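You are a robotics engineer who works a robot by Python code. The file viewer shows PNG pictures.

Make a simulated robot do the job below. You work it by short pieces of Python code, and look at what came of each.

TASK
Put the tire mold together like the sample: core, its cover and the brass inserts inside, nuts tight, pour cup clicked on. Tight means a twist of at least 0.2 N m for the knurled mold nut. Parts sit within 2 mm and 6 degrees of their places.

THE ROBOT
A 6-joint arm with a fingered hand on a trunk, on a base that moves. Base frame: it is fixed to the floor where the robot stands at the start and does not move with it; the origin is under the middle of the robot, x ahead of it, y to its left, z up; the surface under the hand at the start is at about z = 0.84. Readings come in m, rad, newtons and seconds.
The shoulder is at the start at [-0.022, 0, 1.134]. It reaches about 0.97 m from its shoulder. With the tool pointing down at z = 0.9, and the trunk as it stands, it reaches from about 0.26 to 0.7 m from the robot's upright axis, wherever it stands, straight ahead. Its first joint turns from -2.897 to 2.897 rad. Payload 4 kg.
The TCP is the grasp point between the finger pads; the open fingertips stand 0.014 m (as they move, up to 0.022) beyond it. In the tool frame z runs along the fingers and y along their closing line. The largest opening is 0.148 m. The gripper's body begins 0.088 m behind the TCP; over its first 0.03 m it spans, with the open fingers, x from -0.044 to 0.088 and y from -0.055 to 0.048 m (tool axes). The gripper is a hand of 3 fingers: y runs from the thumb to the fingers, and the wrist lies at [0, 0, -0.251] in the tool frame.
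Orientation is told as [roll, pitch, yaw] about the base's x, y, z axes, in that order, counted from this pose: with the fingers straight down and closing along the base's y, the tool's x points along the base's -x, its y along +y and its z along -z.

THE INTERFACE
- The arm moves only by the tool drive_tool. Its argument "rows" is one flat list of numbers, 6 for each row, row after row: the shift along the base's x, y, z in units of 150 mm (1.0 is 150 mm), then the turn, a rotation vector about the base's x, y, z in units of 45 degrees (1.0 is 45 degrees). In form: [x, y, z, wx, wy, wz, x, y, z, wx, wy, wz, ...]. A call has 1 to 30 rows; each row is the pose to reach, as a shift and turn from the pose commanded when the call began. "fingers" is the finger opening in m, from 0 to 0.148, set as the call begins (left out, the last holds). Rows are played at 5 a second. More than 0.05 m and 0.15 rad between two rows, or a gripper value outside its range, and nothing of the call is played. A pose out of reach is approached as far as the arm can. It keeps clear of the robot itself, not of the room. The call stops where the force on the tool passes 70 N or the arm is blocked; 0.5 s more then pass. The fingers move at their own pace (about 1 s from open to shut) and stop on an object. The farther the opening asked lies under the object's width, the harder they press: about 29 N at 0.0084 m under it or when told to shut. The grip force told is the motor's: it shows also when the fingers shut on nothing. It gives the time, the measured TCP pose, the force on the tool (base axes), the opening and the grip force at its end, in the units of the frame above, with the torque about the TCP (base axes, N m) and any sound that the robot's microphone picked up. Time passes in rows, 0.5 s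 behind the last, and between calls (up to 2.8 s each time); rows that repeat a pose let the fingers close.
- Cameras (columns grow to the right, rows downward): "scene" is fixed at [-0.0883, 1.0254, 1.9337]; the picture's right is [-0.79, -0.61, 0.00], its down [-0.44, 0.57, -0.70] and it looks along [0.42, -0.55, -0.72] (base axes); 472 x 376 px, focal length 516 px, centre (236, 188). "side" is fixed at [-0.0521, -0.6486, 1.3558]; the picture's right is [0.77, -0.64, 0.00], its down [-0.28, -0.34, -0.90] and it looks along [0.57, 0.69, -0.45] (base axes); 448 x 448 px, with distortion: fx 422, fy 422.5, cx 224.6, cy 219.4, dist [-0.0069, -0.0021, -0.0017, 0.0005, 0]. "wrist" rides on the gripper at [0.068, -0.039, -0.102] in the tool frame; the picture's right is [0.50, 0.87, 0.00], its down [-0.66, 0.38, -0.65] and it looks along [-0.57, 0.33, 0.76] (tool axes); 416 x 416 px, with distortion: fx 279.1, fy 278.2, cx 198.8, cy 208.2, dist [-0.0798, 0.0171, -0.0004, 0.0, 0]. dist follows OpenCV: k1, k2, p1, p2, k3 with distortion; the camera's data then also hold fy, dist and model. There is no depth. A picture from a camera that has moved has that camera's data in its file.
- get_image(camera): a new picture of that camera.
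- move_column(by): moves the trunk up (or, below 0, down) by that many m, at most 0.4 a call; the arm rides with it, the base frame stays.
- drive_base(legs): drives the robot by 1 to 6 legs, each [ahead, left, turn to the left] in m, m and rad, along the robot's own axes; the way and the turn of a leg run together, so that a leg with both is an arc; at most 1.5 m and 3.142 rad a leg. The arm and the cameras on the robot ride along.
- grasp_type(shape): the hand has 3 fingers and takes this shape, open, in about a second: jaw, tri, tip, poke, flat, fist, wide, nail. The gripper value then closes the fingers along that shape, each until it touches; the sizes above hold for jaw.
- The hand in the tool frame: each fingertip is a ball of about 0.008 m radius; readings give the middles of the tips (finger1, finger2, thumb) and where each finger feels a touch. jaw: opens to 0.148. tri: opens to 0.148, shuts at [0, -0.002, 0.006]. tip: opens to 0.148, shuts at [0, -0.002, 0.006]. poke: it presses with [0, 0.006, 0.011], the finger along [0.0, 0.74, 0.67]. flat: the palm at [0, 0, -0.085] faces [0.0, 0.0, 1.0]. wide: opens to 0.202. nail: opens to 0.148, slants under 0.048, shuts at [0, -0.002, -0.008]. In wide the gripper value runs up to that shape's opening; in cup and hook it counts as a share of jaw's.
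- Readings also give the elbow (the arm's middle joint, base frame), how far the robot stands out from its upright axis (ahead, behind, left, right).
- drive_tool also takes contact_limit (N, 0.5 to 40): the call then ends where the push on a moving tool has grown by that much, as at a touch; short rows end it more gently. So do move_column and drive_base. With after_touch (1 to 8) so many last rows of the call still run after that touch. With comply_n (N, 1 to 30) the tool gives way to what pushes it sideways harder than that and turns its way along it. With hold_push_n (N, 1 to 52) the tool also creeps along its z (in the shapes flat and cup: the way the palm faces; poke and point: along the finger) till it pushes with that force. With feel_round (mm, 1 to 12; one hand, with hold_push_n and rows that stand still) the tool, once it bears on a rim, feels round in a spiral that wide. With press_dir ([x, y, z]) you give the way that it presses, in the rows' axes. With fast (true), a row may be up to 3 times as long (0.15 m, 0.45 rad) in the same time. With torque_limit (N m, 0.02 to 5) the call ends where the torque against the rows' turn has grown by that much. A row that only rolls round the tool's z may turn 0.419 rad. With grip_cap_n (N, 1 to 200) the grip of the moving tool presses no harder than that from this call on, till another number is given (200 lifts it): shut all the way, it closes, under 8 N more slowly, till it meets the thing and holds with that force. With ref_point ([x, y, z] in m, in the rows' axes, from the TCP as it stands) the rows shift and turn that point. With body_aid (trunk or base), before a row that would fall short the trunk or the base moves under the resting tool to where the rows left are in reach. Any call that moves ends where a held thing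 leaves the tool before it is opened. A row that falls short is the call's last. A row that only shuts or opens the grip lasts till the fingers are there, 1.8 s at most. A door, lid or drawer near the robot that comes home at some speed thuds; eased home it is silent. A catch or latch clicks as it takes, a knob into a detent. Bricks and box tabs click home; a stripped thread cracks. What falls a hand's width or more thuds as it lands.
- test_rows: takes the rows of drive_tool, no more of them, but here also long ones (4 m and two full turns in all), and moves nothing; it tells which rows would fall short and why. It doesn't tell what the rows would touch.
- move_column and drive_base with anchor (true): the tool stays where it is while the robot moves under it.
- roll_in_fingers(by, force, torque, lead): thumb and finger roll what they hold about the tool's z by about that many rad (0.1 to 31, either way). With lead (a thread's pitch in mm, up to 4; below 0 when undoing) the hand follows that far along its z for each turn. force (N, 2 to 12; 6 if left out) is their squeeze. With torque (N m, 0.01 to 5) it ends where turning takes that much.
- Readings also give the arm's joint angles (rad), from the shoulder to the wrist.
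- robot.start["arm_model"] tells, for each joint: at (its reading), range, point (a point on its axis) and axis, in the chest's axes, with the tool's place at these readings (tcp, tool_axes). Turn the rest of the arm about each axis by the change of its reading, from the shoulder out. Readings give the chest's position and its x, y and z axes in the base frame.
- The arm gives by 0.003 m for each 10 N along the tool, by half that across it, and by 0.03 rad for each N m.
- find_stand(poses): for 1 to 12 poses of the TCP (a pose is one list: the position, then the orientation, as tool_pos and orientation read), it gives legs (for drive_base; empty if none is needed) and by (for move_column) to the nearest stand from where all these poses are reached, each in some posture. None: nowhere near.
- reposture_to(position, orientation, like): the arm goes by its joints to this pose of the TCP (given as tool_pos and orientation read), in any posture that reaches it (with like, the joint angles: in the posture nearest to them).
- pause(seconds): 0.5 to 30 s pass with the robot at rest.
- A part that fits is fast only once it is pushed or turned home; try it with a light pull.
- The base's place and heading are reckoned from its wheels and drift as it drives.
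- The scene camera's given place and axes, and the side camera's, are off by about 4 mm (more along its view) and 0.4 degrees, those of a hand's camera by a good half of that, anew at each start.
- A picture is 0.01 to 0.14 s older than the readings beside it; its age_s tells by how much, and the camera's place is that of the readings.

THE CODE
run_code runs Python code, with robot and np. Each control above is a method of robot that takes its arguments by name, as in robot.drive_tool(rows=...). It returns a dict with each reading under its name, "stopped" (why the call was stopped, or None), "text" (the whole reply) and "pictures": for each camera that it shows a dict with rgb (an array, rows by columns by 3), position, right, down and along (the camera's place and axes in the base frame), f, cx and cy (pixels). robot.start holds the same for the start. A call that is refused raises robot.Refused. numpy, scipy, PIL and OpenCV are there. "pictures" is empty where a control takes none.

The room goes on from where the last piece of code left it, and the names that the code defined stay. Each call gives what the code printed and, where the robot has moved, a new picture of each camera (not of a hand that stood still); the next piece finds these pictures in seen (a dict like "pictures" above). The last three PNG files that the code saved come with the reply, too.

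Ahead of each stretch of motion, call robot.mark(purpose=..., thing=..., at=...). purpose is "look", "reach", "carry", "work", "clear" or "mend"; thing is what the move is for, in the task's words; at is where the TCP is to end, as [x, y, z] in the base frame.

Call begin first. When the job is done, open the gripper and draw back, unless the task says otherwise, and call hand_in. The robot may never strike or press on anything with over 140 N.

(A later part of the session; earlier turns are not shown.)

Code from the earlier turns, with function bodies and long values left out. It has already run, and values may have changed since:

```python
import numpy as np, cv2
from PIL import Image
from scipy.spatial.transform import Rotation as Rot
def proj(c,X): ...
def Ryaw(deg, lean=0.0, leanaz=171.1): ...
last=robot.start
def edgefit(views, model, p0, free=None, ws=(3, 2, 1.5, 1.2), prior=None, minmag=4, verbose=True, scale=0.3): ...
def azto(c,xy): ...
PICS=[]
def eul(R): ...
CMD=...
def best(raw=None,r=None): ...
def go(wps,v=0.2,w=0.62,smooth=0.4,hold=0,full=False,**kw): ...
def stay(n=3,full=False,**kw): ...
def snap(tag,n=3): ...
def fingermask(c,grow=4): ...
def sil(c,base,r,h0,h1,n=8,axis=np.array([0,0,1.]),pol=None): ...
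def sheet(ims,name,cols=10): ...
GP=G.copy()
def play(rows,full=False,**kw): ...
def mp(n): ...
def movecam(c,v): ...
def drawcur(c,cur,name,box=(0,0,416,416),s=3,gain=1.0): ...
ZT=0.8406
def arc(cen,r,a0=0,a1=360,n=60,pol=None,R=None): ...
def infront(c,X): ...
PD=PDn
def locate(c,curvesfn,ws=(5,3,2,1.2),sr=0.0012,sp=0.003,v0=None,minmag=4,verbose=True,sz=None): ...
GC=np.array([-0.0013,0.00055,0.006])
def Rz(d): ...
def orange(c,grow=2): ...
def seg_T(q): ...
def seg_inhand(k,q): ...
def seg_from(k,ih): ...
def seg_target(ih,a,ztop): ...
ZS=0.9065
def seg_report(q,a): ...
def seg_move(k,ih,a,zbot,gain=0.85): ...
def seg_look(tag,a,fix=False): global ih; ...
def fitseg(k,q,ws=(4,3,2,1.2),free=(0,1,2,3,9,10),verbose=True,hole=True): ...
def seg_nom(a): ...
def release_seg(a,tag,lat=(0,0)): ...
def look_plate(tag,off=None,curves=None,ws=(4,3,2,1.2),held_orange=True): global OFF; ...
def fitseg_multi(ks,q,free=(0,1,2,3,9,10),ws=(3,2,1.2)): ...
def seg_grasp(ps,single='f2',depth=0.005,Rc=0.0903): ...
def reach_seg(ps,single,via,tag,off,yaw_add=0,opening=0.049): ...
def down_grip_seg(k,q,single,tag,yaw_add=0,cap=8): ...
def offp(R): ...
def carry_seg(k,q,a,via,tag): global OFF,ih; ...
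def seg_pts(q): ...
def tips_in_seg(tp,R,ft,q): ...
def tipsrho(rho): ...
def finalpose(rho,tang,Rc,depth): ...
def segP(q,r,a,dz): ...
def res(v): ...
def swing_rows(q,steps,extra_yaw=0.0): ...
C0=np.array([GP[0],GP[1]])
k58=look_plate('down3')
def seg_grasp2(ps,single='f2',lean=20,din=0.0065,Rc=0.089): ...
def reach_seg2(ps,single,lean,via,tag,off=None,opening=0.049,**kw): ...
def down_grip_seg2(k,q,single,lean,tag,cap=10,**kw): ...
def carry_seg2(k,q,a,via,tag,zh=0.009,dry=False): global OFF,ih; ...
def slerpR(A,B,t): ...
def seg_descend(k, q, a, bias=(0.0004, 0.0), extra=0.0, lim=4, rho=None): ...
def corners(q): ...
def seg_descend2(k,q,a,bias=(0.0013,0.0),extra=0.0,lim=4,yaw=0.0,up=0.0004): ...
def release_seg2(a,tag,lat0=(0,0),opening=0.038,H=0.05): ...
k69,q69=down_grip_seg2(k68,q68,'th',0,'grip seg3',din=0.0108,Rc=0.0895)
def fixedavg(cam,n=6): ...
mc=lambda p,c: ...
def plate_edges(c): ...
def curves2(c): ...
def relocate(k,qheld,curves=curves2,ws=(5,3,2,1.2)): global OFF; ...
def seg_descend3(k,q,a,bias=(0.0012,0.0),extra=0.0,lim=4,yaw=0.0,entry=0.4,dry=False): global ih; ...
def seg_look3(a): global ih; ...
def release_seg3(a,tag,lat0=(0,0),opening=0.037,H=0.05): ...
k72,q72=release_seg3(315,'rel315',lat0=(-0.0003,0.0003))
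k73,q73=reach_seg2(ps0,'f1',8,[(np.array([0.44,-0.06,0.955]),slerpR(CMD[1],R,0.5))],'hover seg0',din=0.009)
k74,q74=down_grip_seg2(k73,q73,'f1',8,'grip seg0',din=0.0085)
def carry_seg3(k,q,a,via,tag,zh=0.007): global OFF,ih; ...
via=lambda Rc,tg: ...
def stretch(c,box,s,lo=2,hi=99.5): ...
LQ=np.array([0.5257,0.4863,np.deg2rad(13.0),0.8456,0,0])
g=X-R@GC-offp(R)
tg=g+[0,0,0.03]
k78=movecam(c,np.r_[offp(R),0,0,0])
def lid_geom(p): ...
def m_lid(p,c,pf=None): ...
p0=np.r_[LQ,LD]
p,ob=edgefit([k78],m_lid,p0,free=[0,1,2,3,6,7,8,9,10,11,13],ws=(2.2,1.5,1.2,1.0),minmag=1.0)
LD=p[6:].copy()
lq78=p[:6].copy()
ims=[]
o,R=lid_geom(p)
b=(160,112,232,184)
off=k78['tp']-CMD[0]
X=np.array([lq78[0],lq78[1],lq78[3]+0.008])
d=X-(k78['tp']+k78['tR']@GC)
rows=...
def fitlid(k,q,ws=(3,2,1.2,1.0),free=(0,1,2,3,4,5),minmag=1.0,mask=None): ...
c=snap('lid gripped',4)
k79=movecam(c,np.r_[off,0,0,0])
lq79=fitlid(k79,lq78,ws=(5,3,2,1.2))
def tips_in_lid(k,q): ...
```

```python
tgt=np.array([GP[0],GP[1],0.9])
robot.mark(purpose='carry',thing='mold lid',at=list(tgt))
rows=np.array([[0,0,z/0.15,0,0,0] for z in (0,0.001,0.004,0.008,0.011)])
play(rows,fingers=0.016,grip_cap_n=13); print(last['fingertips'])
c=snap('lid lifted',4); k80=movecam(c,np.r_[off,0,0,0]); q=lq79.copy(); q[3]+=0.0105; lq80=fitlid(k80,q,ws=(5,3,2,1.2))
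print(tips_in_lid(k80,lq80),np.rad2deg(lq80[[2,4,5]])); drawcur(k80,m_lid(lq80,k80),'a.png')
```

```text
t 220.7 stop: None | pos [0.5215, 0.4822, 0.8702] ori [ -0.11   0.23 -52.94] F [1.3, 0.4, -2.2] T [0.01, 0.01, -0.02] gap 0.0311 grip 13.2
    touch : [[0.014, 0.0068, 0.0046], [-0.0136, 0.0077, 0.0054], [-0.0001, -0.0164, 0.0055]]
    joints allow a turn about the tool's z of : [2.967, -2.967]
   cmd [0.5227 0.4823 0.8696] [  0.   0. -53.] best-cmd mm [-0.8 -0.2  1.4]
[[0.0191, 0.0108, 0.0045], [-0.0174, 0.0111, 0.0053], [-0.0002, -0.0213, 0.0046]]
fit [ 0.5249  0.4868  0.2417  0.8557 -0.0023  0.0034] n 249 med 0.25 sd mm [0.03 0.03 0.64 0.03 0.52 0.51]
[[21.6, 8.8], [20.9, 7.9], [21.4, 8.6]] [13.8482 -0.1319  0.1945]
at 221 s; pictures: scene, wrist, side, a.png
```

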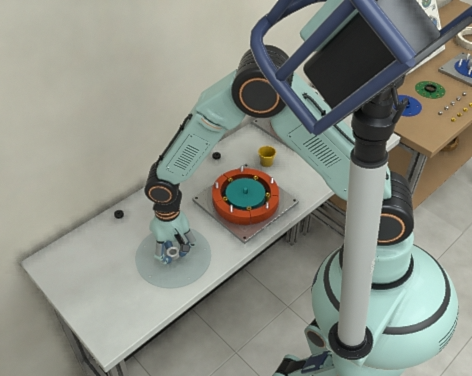

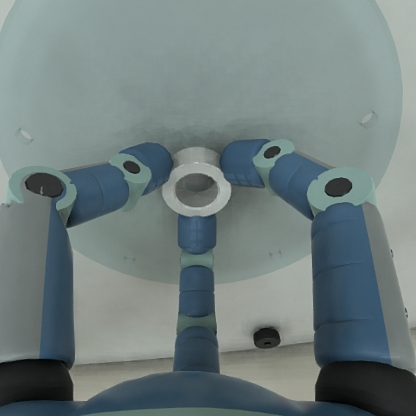

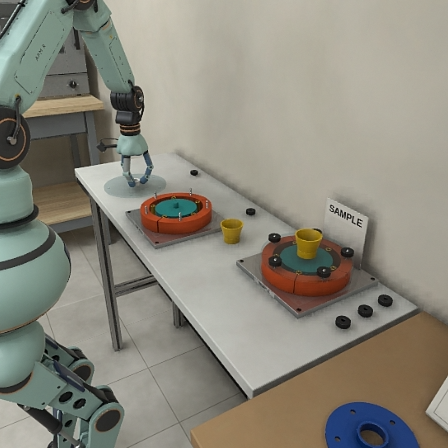

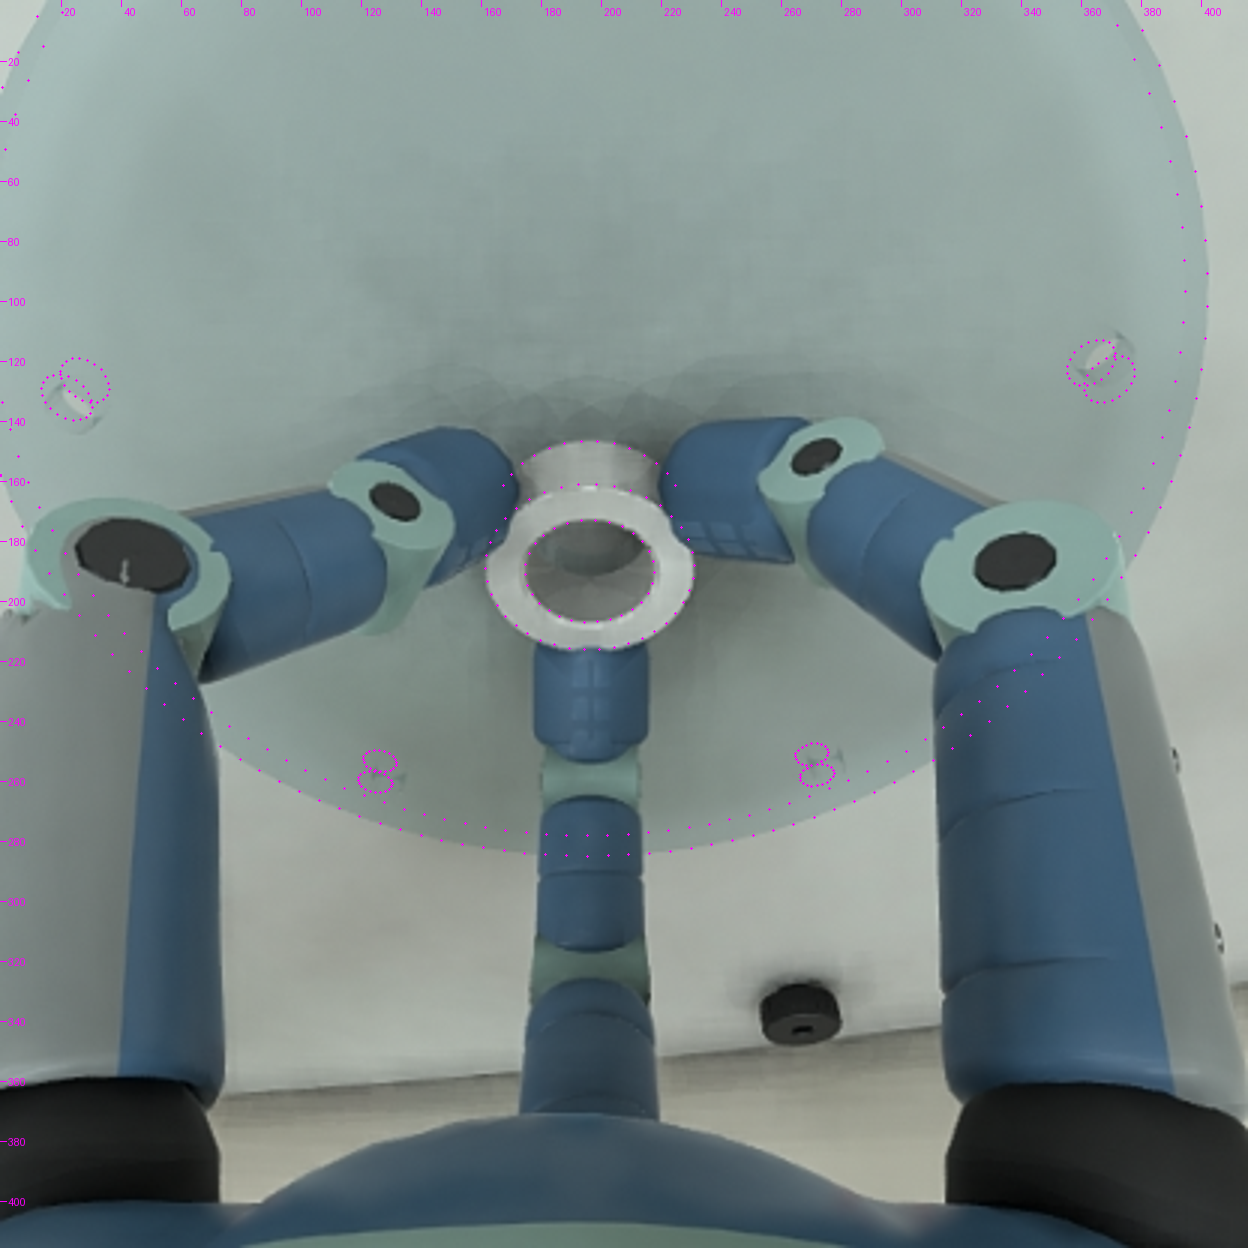

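```python
def holesheet(k,q,name,extra=None,half=22,s=11,lo=4):
    o,R=lid_geom(q); ims=[]
    for i in range(5):
        a=i*2*np.pi/5; u,v=proj(k,o+R@np.array([0.083*np.cos(a),0.083*np.sin(a),-0.003]))[0]
        if v>10 and 0<u<416:
            b=(max(0,u-half),v-half,min(416,u+half),v+half); ims.append(drawcur(stretch(k,b,1,lo),m_lid(q,k)+(extra or []),None,box=b,s=s))
    sheet(ims,name,4 if len(ims)<5 else 3)
q=lq80.copy(); q[2]=np.deg2rad(16.2); q2=fitlid(k80,q,ws=(1.5,1.0)); print(np.rad2deg(q2[[2,4,5]]))
holesheet(k80,q2,'a.png')
```

```text
fit [ 0.5249  0.4869  0.275   0.8557 -0.0027  0.0031] n 283 med 0.143 sd mm [0.02 0.03 0.41 0.02 0.5  0.43]
[15.7547 -0.1545  0.1793]
at 221 s; pictures: a.png
```

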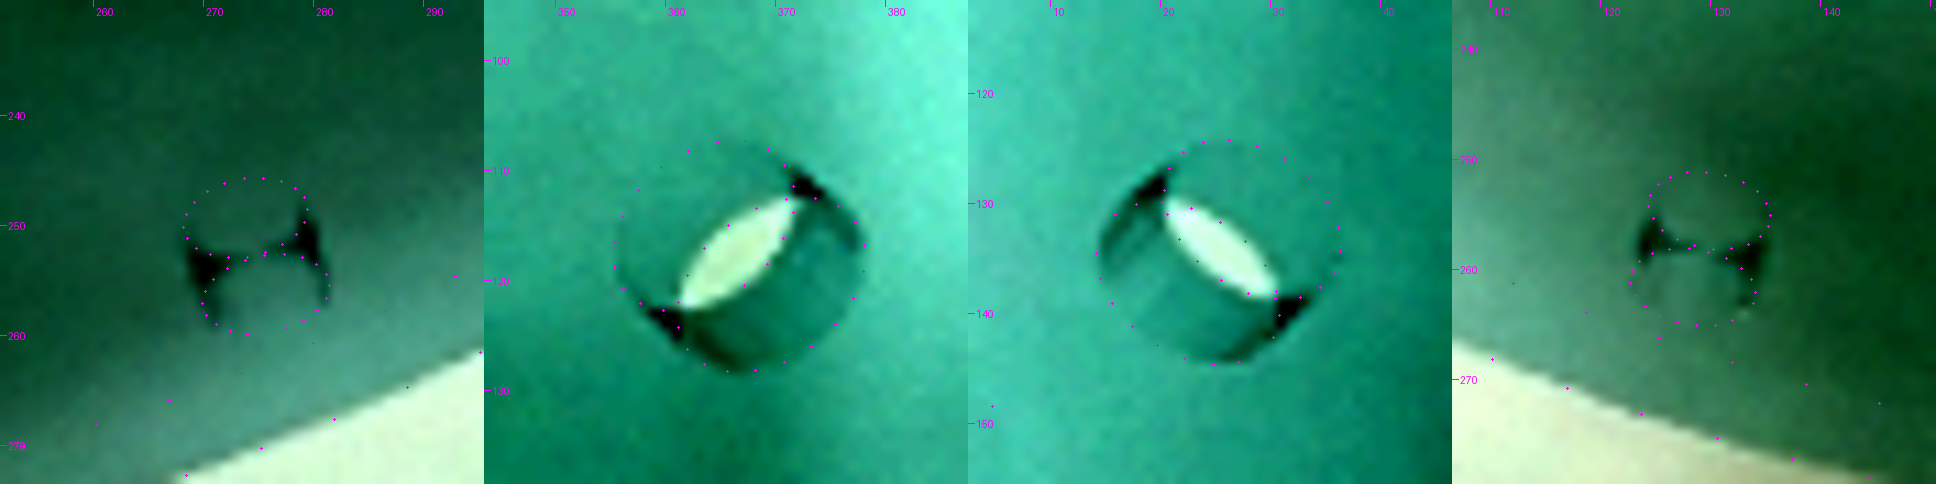

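```python
lq80=q2
def lid_inhand(k,q):
    o,R=lid_geom(q); return k['tR'].T@(o-k['tp']),k['tR'].T@R
def lid_from(k,ihl):
    o=k['tp']+k['tR']@ihl[0]; R=k['tR']@ihl[1]; Tl=Rot.align_vectors([R[:,2]],[[0,0,1]])[0]; Ry=Tl.as_matrix().T@R
    return np.r_[o[0],o[1],np.arctan2(Ry[1,0],Ry[0,0]),o[2],Tl.as_rotvec()[:2]]
def lid_target(ihl,ztop):
    Rt=Rz(27+np.rad2deg(GP[2]))@ihl[1].T; return np.array([GP[0],GP[1],ztop])-Rt@ihl[0],Rt
def lid_report(q):
    o,R=lid_geom(q); E=[]
    for i in range(5):
        a=i*2*np.pi/5; hc=o+R@np.array([0.083*np.cos(a),0.083*np.sin(a),-0.006]); E.append(np.r_[(hc-mp('st%d'%(27+72*i)))[:2]*1000,(hc[2]-ZS)*1000])
    print('   lid centre',np.round((o[:2]-C0)*1000,2),'top z',round(o[2],4),'yaw err',round(np.rad2deg(q[2]-GP[2])-27,2),'tilt',np.round(np.rad2deg(q[4:6]),2)); print('   holes',np.round(E,1).tolist())
ihl=lid_inhand(k80,lq80); tp,Rt=lid_target(ihl,ZS+0.007+0.006); Rc=Rt@k80['tR'].T@CMD[1]; tg=tp-offp(Rt); print(eul(Rc),tg)
go([(CMD[0]+[0,-0.008,0.035],None,0.1),(CMD[0]+[-0.005,-0.05,0.078],slerpR(CMD[1],Rc,0.25),0.12),(tg+[0,0.003,0.014],Rc,0.15),(tg,None,0.03)],smooth=0.6,w=0.3)
print(last['fingertips'])
OFF=offp(Rt)+(best()[0]-CMD[0])*0.7
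c=snap('lid over mold',5); k81=movecam(c,np.r_[OFF,0,0,0.003]); drawcur(k81,[],'a.png')
```

```text
[  0.2362   0.0154 -41.7432] [0.4948 0.2086 0.9334]
t 224.8 stop: None | pos [0.4943, 0.2086, 0.9345] ori [  0.06  -0.17 -41.71] F [0.8, 0.0, -1.6] T [-0.01, 0.01, -0.04] gap 0.0305 grip 13.1
    touch : [[0.0141, 0.0067, 0.005], [-0.0133, 0.0085, 0.0049], [-0.001, -0.0168, 0.0051]]
    joints allow a turn about the tool's z of : [4.014, -1.92]
   cmd [0.4948 0.2086 0.9334] [  0.24   0.02 -41.74] best-cmd mm [-0.2 -0.2  1.3]
[[0.0175, 0.0097, 0.0049], [-0.018, 0.01, 0.0054], [-0.0002, -0.0213, 0.0046]]
at 225 s; pictures: scene, wrist, side, a.png
```

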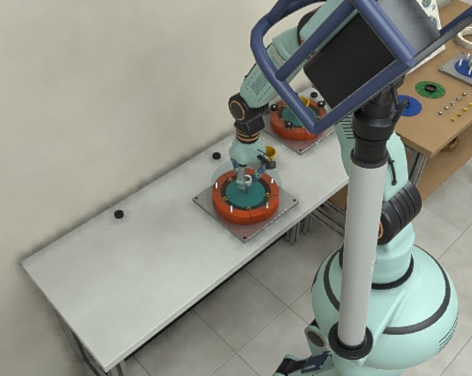

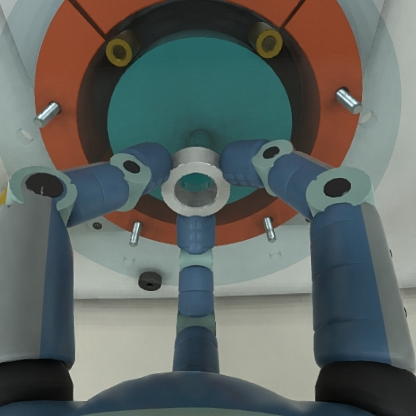

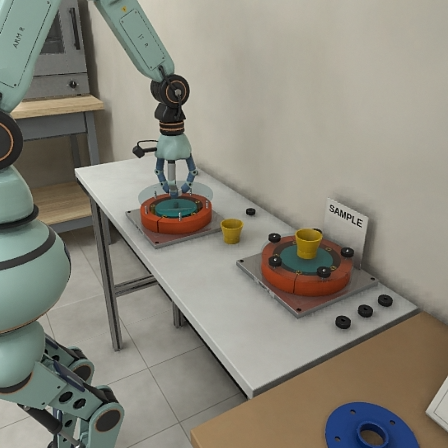

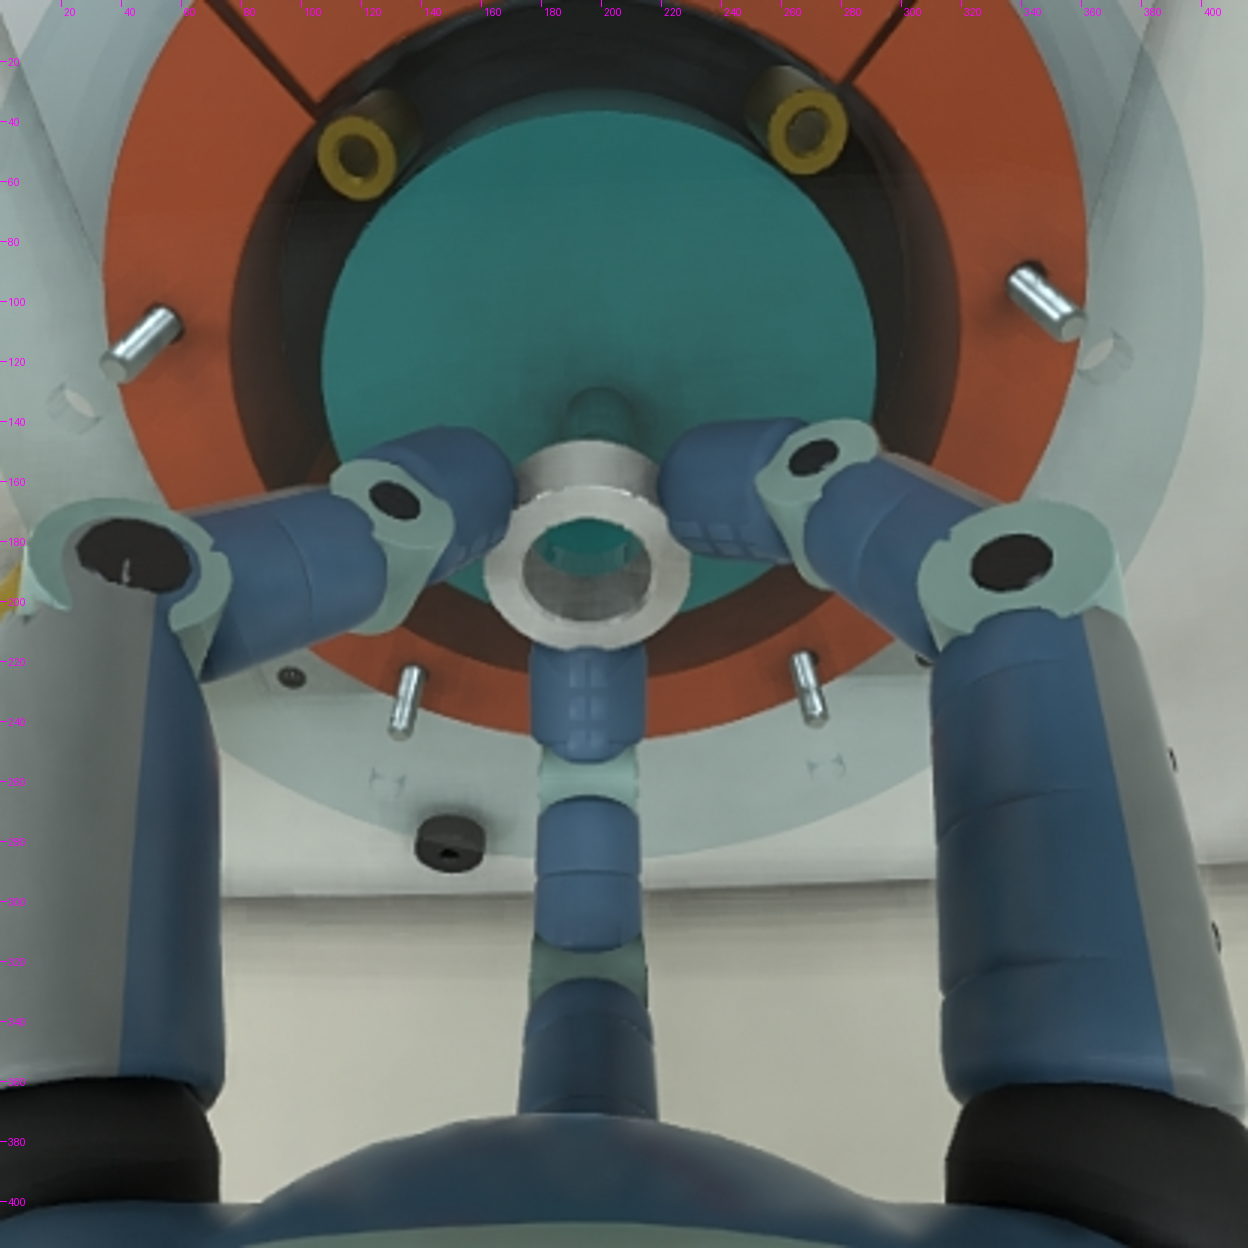

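```python
def stud_curves(c,z0=0.887,skip=()):
    out=[]
    for a in (27,99,171,243,315):
        if a in skip: continue
        b=mp('sb%d'%a); out.append(sil(c,b,0.0029,z0-b[2],ZS-0.0015-b[2],14)); a2=azto(c,b)
        out.append(arc((b[0],b[1],ZS),0.0023,a2+180-45,a2+180+45,5))
    for n in ('scA','scB','scC','scD'): out.append(arc(mp(n),PD[8],n=14))
    return [(X[infront(c,X)],T[infront(c,X)],pl) for X,T,pl in out]
def locate_studs(k,ws=(4,2,1.2),**kw):
    global OFF
    k=dict(k); k['mask']=fingermask(k,3); k2=locate(k,lambda c:stud_curves(c,**kw),ws=ws); OFF=k2['tp']-CMD[0]; print('   tool in map',k2['tp'],np.round(eul(k2['tR']),2),'OFF',np.round(OFF*1000,1)); return k2
k81=locate_studs(k81)
p,_=edgefit([k81],mc,[0.4965,0.2138],ws=(3,2,1.2))
def lidmask(k,q):
    m=fingermask(k,3)&~orange(k,4); return m
lq81=fitlid(k81,lid_from(k81,ihl),ws=(2.5,1.5,1.0),mask=lidmask(k81,None)); lid_report(lq81); print(tips_in_lid(k81,lq81))
holesheet(k81,lq81,'a.png',extra=stud_curves(k81),half=30,s=8,lo=1); drawcur(k81,m_lid(lq81,k81)+stud_curves(k81),'b.png')
```

```text
locate [-0.8  -0.44  0.97  0.27  0.01  1.22] n 118
   tool in map [0.4949 0.2127 0.9346] [  0.1   -0.04 -41.47] OFF [0.1 4.1 1.2]
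fit [0.4961 0.2145] n 61 med 0.301 sd mm [0.04 0.06]
fit [ 0.4962  0.2123  0.4775  0.9212 -0.0008 -0.0181] n 263 med 0.192 sd mm [0.02 0.03 0.46 0.02 0.55 0.46]
   lid centre [-0.83 -0.92] top z 0.9212 yaw err 0.35 tilt [-0.05 -1.04]
   holes [[-0.9, -0.4, 10.0], [-1.2, -0.9, 8.4], [-0.9, -1.4, 7.2], [-0.3, -1.2, 8.1], [-0.3, -0.6, 9.8]]
[[19.9, 8.7], [20.8, 7.7], [21.2, 9.0]]
at 225 s; pictures: a.png, b.png
```

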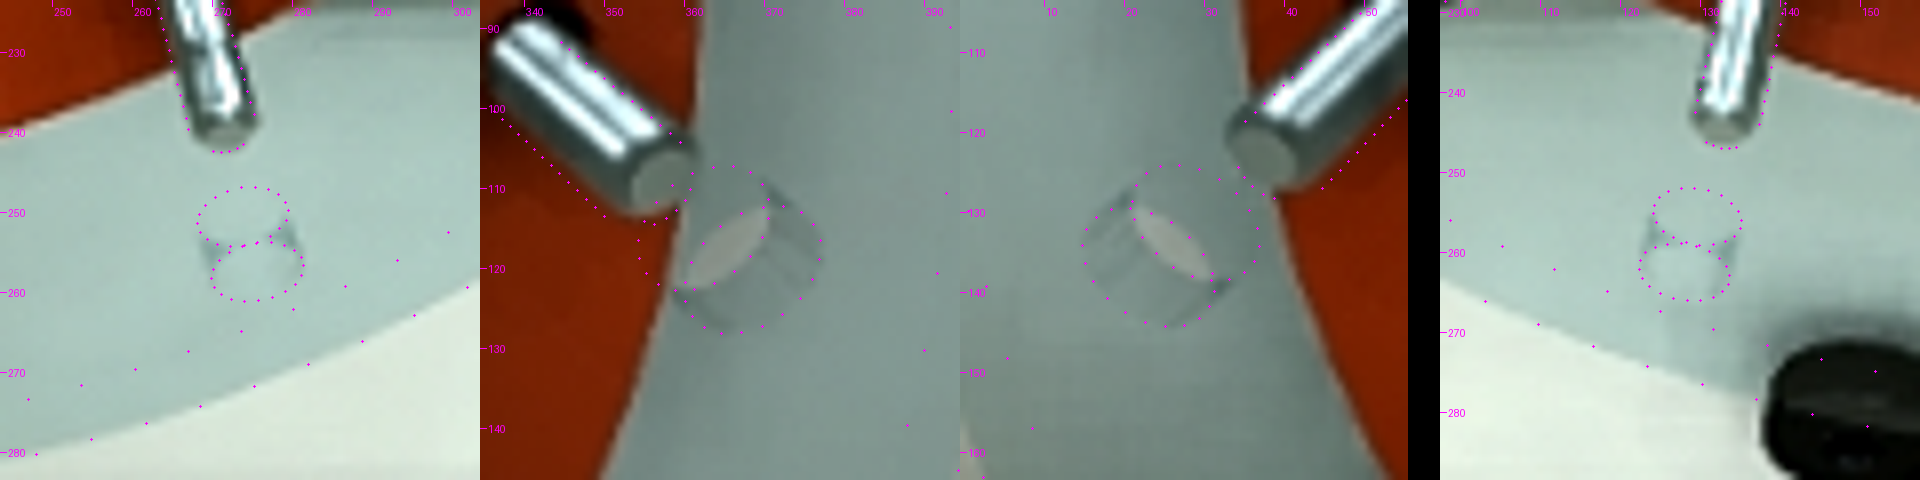

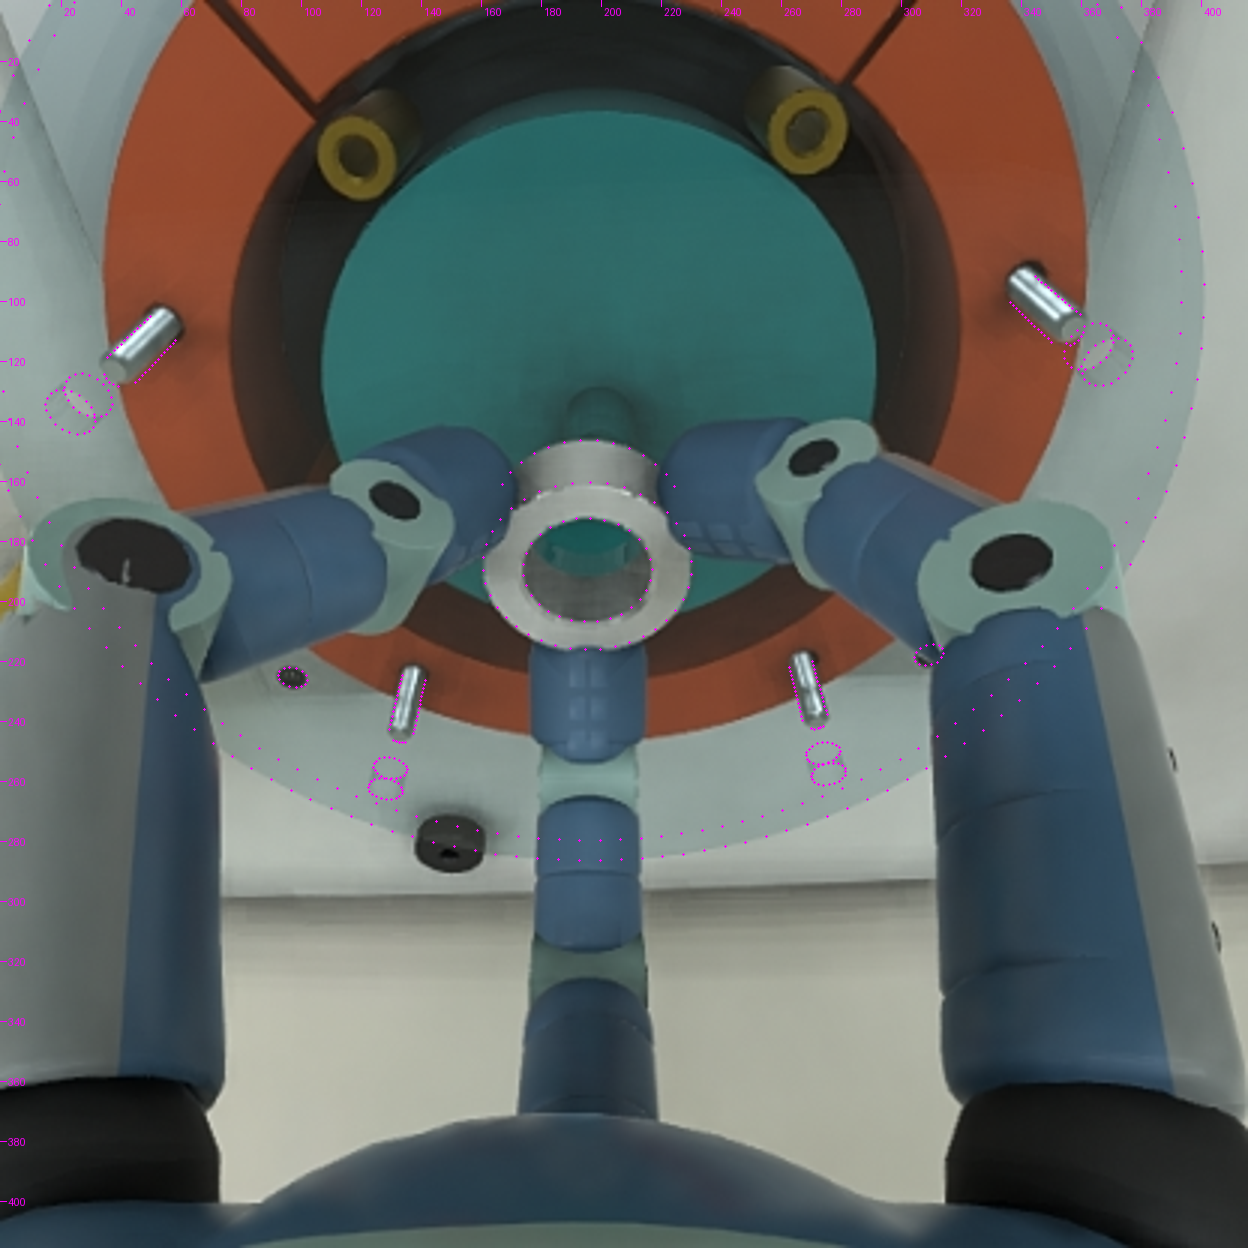

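```python
def chroma(k):
    g=k['rgb'].astype(float); ch=(g[...,0]-0.5*(g[...,1]+g[...,2])); k2=dict(k); k2['rgb']=np.repeat(np.clip(ch+60,0,255)[...,None],3,2); return k2
def locate_studs(k,ws=(3,2,1.2),z0=0.887,z1=None,verbose=True):
    global OFF
    k=dict(k); k['mask']=fingermask(k,3); kc=chroma(k); kc['mask']=k['mask']&orange(k,2); o=k['tp']; S=np.r_[0.003,0.003,0.003,0.0012,0.0012,0.0024]
    cur=stud_curves(k,z0); curs={id(kc):[c for i,c in enumerate(cur[:10]) if i%2==0],id(k):[c for i,c in enumerate(cur) if i%2==1 or i>=10]}
    def model(p,cc):
        Ri=Rot.from_rotvec(p[3:6]).as_matrix(); return [((X-o-p[:3])@Ri+o,T@Ri,pol) for X,T,pol in curs[id(cc)]]
    p,obs=edgefit([kc,k],model,np.zeros(6),ws=ws,prior=lambda p:np.tile(p/S*0.6/20,400),minmag=4,verbose=False)
    k2=movecam(k,p); OFF=k2['tp']-CMD[0]; print('locate',np.round(p*1000,2),'n',sum(o[2].sum() for o in obs),'tool in map',k2['tp'],np.round(eul(k2['tR']),2),'OFF',np.round(OFF*1000,1)); return k2
def lid_look(tag,first=None):
    global ihl
    if first is None:
        c=snap(tag,5); k=movecam(c,np.r_[OFF,0,0,0.004])
    else: k=first
    k=locate_studs(k); q=fitlid(k,lid_from(k,ihl),ws=(2.5,1.5,1.0),mask=lidmask(k,None)); ihl=lid_inhand(k,q); lid_report(q)
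    holesheet(k,q,'a.png',extra=stud_curves(k),half=30,s=8,lo=1); return k,q
ihl=lid_inhand(k81,lq81); k81,lq81=lid_look('',first=k81)
def lid_move(k,ztop,gain=0.85):
    tp,Rt=lid_target(ihl,ztop); d=tp-k['tp']; q=lid_from(k,ihl); d[:2]-=(1-gain)*(C0-q[:2]); return CMD[0]+d,Rt@k['tR'].T@CMD[1]
p,R=lid_move(k81,ZS+0.0025+0.006); print(np.round((p-CMD[0])*1000,2))
go([(p,R,0.015)],smooth=0.4,w=0.1)
k82,lq82=lid_look('lid low')
```

```text
locate [ 0.79 -0.19 -0.48  0.24  0.38  0.3 ] n 87 tool in map [0.4957 0.2125 0.9341] [  0.1   -0.02 -41.45] OFF [0.9 3.9 0.7]
fit [ 0.497   0.2121  0.4778  0.9207 -0.0006 -0.0178] n 262 med 0.178 sd mm [0.02 0.03 0.45 0.02 0.54 0.45]
   lid centre [-0.05 -1.11] top z 0.9207 yaw err 0.37 tilt [-0.03 -1.02]
   holes [[-0.1, -0.6, 9.5], [-0.5, -1.1, 7.9], [-0.1, -1.6, 6.7], [0.5, -1.4, 7.6], [0.5, -0.8, 9.3]]
[ 0.29  0.94 -5.67]
t 225.7 stop: None | pos [0.4941, 0.2101, 0.9288] ori [ -0.23   0.57 -42.17] F [0.6, 0.6, -2.1] T [-0.01, 0.0, 0.03] gap 0.0302 grip 12.4
    touch : [[0.0143, 0.0072, 0.0053], [-0.0132, 0.0079, 0.0057], [-0.0016, -0.0164, 0.0051]]
    joints allow a turn about the tool's z of : [4.014, -1.92]
   cmd [0.4951 0.2095 0.9278] [ -0.42   0.8  -42.11] best-cmd mm [-0.3  0.4  1.7]
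locate [ 0.    0.85  0.12  0.12  0.57 -0.41] n 93 tool in map [0.496  0.2143 0.9286] [ -0.33   0.54 -41.99] OFF [0.9 4.8 0.8]
fit [ 0.4971  0.2139  0.469   0.9151 -0.0005 -0.005 ] n 254 med 0.181 sd mm [0.02 0.03 0.48 0.03 0.54 0.45]
   lid centre [0.07 0.71] top z 0.9151 yaw err -0.14 tilt [-0.03 -0.29]
   holes [[0.3, 0.6, 3.0], [0.3, 0.8, 2.5], [0.1, 0.9, 2.2], [-0.1, 0.7, 2.5], [0.0, 0.5, 2.9]]
at 226 s; pictures: scene, wrist, side, a.png
```

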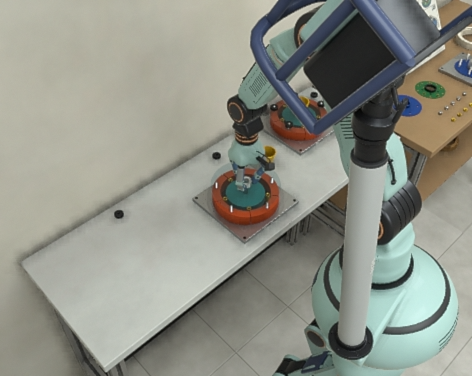

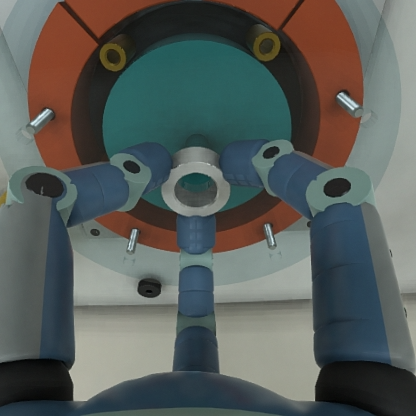

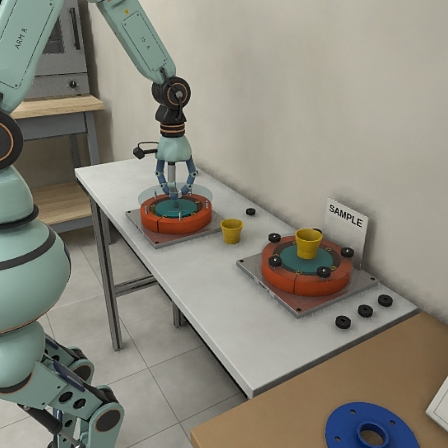

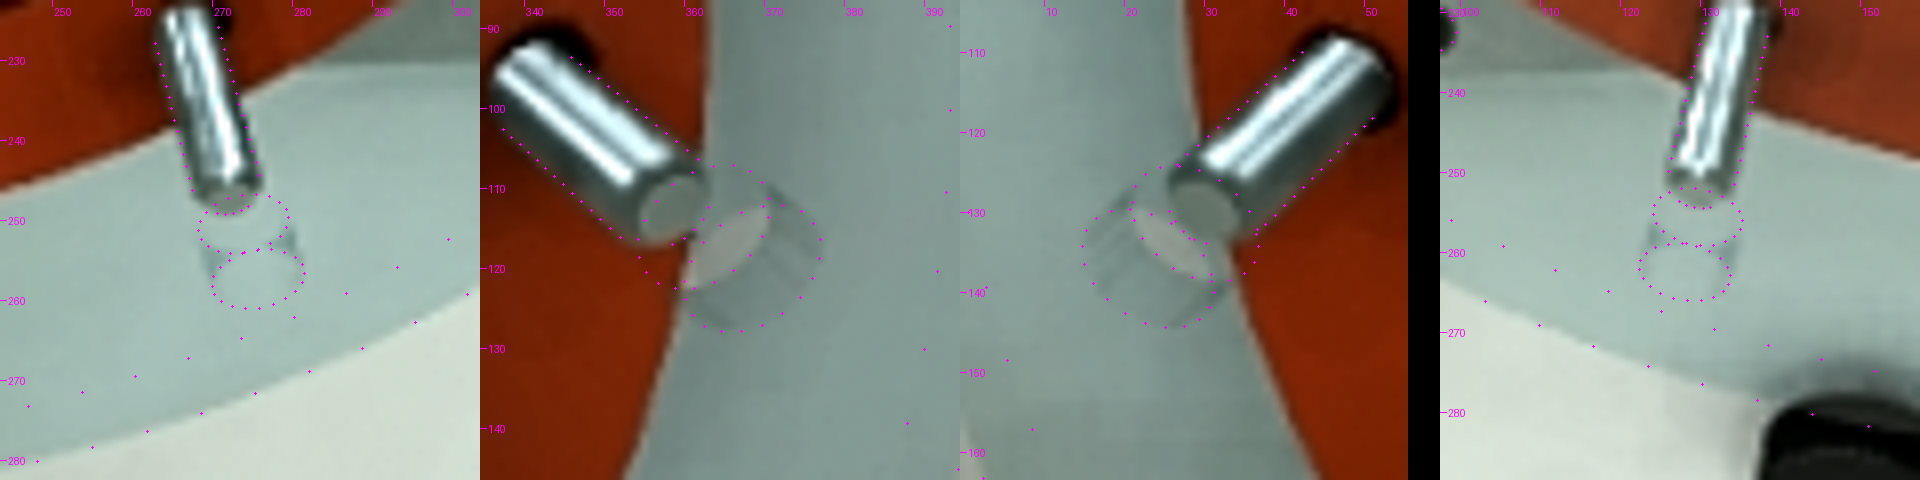

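```python
D=lq82[3]-(0.8849+0.006)+0.0015
rows=np.array([np.r_[0,-0.0004,-z,0,0,0]/0.15 for z in (0.001,0.003,0.0055,0.009,0.0135,0.018,0.022,D-0.001,D)])
play(rows,contact_limit=5)
c=snap('lid down',5); k=movecam(c,np.r_[OFF,0,0,0.004]); k83=locate_studs(k,z0=0.893); lq83=fitlid(k83,lid_from(k83,ihl),ws=(2.5,1.5,1.0),mask=lidmask(k83,None)); lid_report(lq83)
drawcur(k83,m_lid(lq83,k83)+stud_curves(k83,0.893),'a.png')
```

```text
t 228.1 stop: stopped in row 9: the force on the tool changed by as much as was asked; the commanded pose now lies on the row's line, as far along as the tool got | pos [0.4951, 0.2072, 0.9055] ori [ -0.17   0.52 -42.11] F [0.2, -0.3, 0.2] T [0.0, 0.0, 0.0] gap 0.0308 grip 13.1
    touch : [[0.0142, 0.0066, 0.0056], [-0.013, 0.008, 0.0046], [-0.0007, -0.0166, 0.0048]]
    joints allow a turn about the tool's z of : [4.014, -1.92]
    stopped in row 9 : the force on the tool changed by as much as was asked; the commanded pose now lies on the row's line, as far along as the tool got
   cmd [0.4951 0.2091 0.9057] [ -0.42   0.8  -42.11] best-cmd mm [ 0.7 -1.3  0.2]
locate [-0.15 -0.71 -1.18  0.3   0.44  0.32] n 31 tool in map [0.4958 0.2132 0.9053] [ -0.25   0.5  -41.85] OFF [ 0.7  4.1 -0.4]
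fit [ 0.497   0.2126  0.4708  0.8921  0.0014 -0.0037] n 227 med 0.217 sd mm [0.03 0.03 0.61 0.03 0.59 0.55]
   lid centre [ 0.05 -0.55] top z 0.8921 yaw err -0.04 tilt [ 0.08 -0.21]
   holes [[0.2, -0.6, -20.1], [0.1, -0.5, -20.4], [0.0, -0.5, -20.7], [-0.0, -0.6, -20.7], [0.1, -0.6, -20.3]]
at 228 s; pictures: scene, wrist, side, a.png
```

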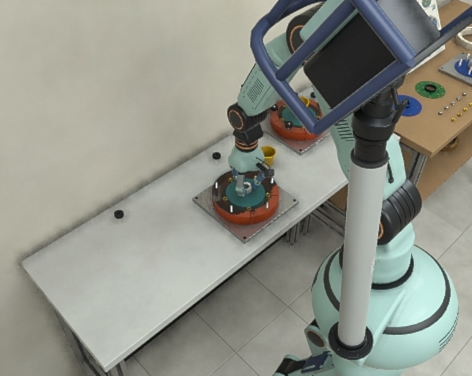

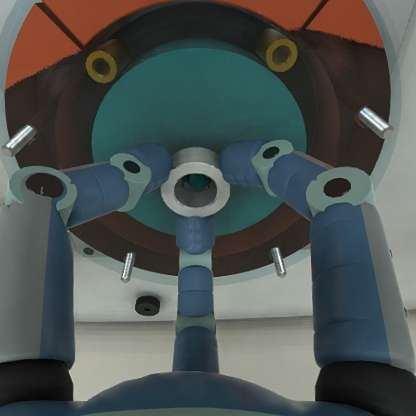

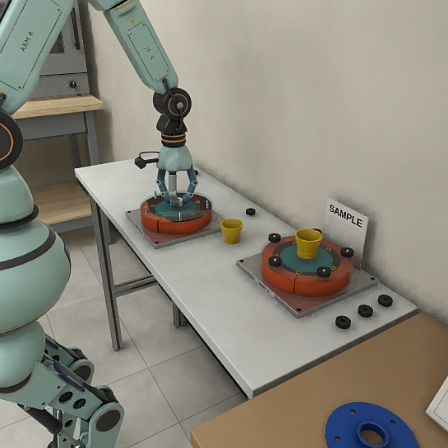

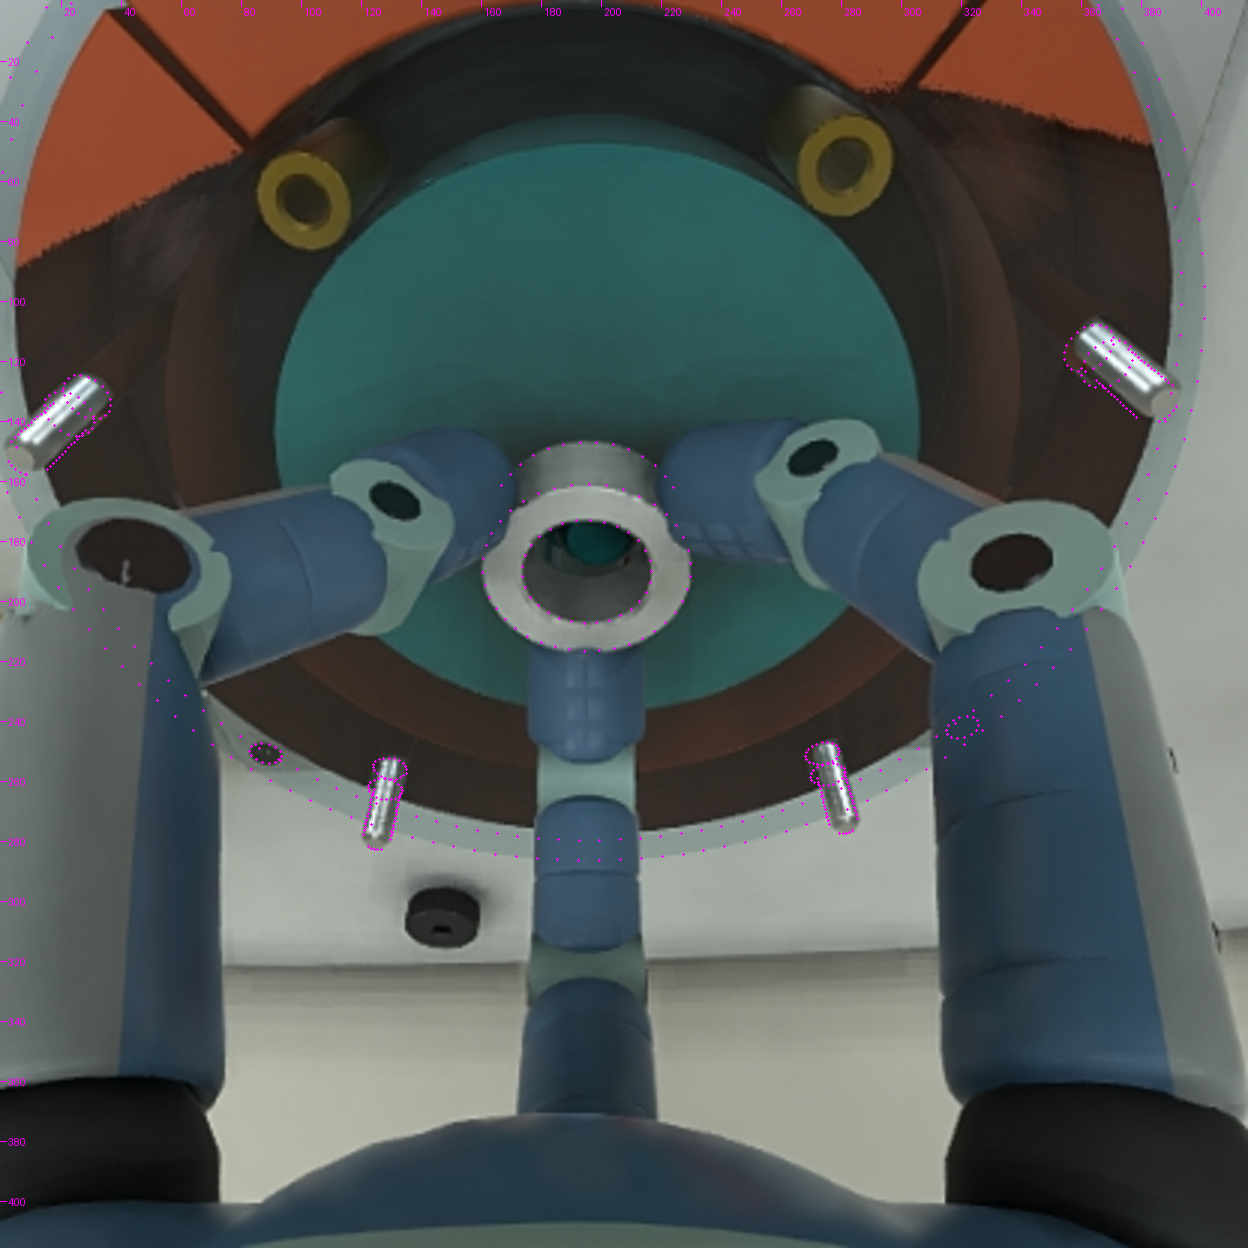

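```python
def m_nut(p,c,pf=None):
    x,y,zt,r,hh,rc=p[:6]; R=np.eye(3) if len(p)<8 else Rot.from_rotvec([p[6],p[7],0]).as_matrix(); n=R[:,2]; o=np.array([x,y,zt]); pf=p if pf is None else pf
    az=azto(c,pf[:2]); dist=np.hypot(*(c['position'][:2]-pf[:2])); w=np.rad2deg(np.arccos(min(1,pf[3]/dist)))
    return [arc(o,r,n=48,R=R),arc(o-hh*n,r,az-w+5,az+w-5,int(w/5),R=R),arc(o,rc,n=16,R=R),sil(c,o-hh*n,r,0.001,hh-0.001,4,axis=n)]
def bright(k,g=3.0):
    k2=dict(k); k2['rgb']=(255*np.clip(k['rgb']/255.,0,1)**(1/g)).astype(np.uint8); return k2
ims=[]; NUT={}
for nm,k,xy,half in (('E',k69,(0.743,0.4714),50),('D',k72,(0.6806,0.1182),32),('A',k74,(0.493,-0.3273),28),('A',k73,(0.493,-0.3273),28),('B',k73,(0.5528,-0.3344),24),('C',k73,(0.6094,-0.3405),24)):
    kk=dict(k); kk['mask']=fingermask(k,2) if nm!='E' else np.ones((416,416),bool)
    p=np.array([xy[0],xy[1],ZT+0.011,0.013,0.011,0.0035])
    p,_=edgefit([kk],m_nut,p,free=[0,1],ws=(8,5,3),minmag=3,verbose=False)
    p,_=edgefit([kk],m_nut,p,free=[0,1,2,3,4,5],ws=(3,2,1.2),minmag=1.5,prior=lambda p:(p[2]-p[4]-ZT)*2000)
    NUT[nm]=p; u,v=proj(k,p[:3])[0]; ims.append(drawcur(bright(k,1.8),m_nut(p,k),None,box=(u-half,max(0,v-half),u+half,v+half),s=int(300/half)))
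sheet(ims,'a.png',3)
u,v=proj(k58,mp('st99')-[0,0,0.01])[0]; drawcur(k58,[],'b.png',box=(u-30,v-30,u+30,v+30),s=14)
Image.fromarray(PICS[12]['rgb']).resize((1040,1040),Image.BICUBIC).save('c.png')
```

```text
fit [0.7429 0.4711 0.8481 0.0139 0.0075 0.0036] n 55 med 0.16 sd mm [0.11 0.05 0.29 0.07 0.27 0.05]
fit [0.6816 0.1154 0.8493 0.0135 0.0087 0.0034] n 81 med 0.134 sd mm [0.1  0.12 0.23 0.06 0.19 0.07]
fit [ 0.497  -0.3269  0.8498  0.0135  0.0092  0.0034] n 88 med 0.114 sd mm [0.22 0.07 0.16 0.06 0.1  0.1 ]
fit [ 0.496  -0.3265  0.8494  0.0135  0.0088  0.0034] n 87 med 0.108 sd mm [0.2  0.07 0.19 0.06 0.14 0.1 ]
fit [ 0.5557 -0.3342  0.8496  0.0135  0.009   0.0032] n 87 med 0.116 sd mm [0.25 0.08 0.18 0.07 0.13 0.14]
fit [ 0.614  -0.3411  0.8498  0.0135  0.0092  0.0032] n 88 med 0.093 sd mm [0.32 0.09 0.18 0.07 0.14 0.14]
at 228 s; pictures: a.png, b.png, c.png
```

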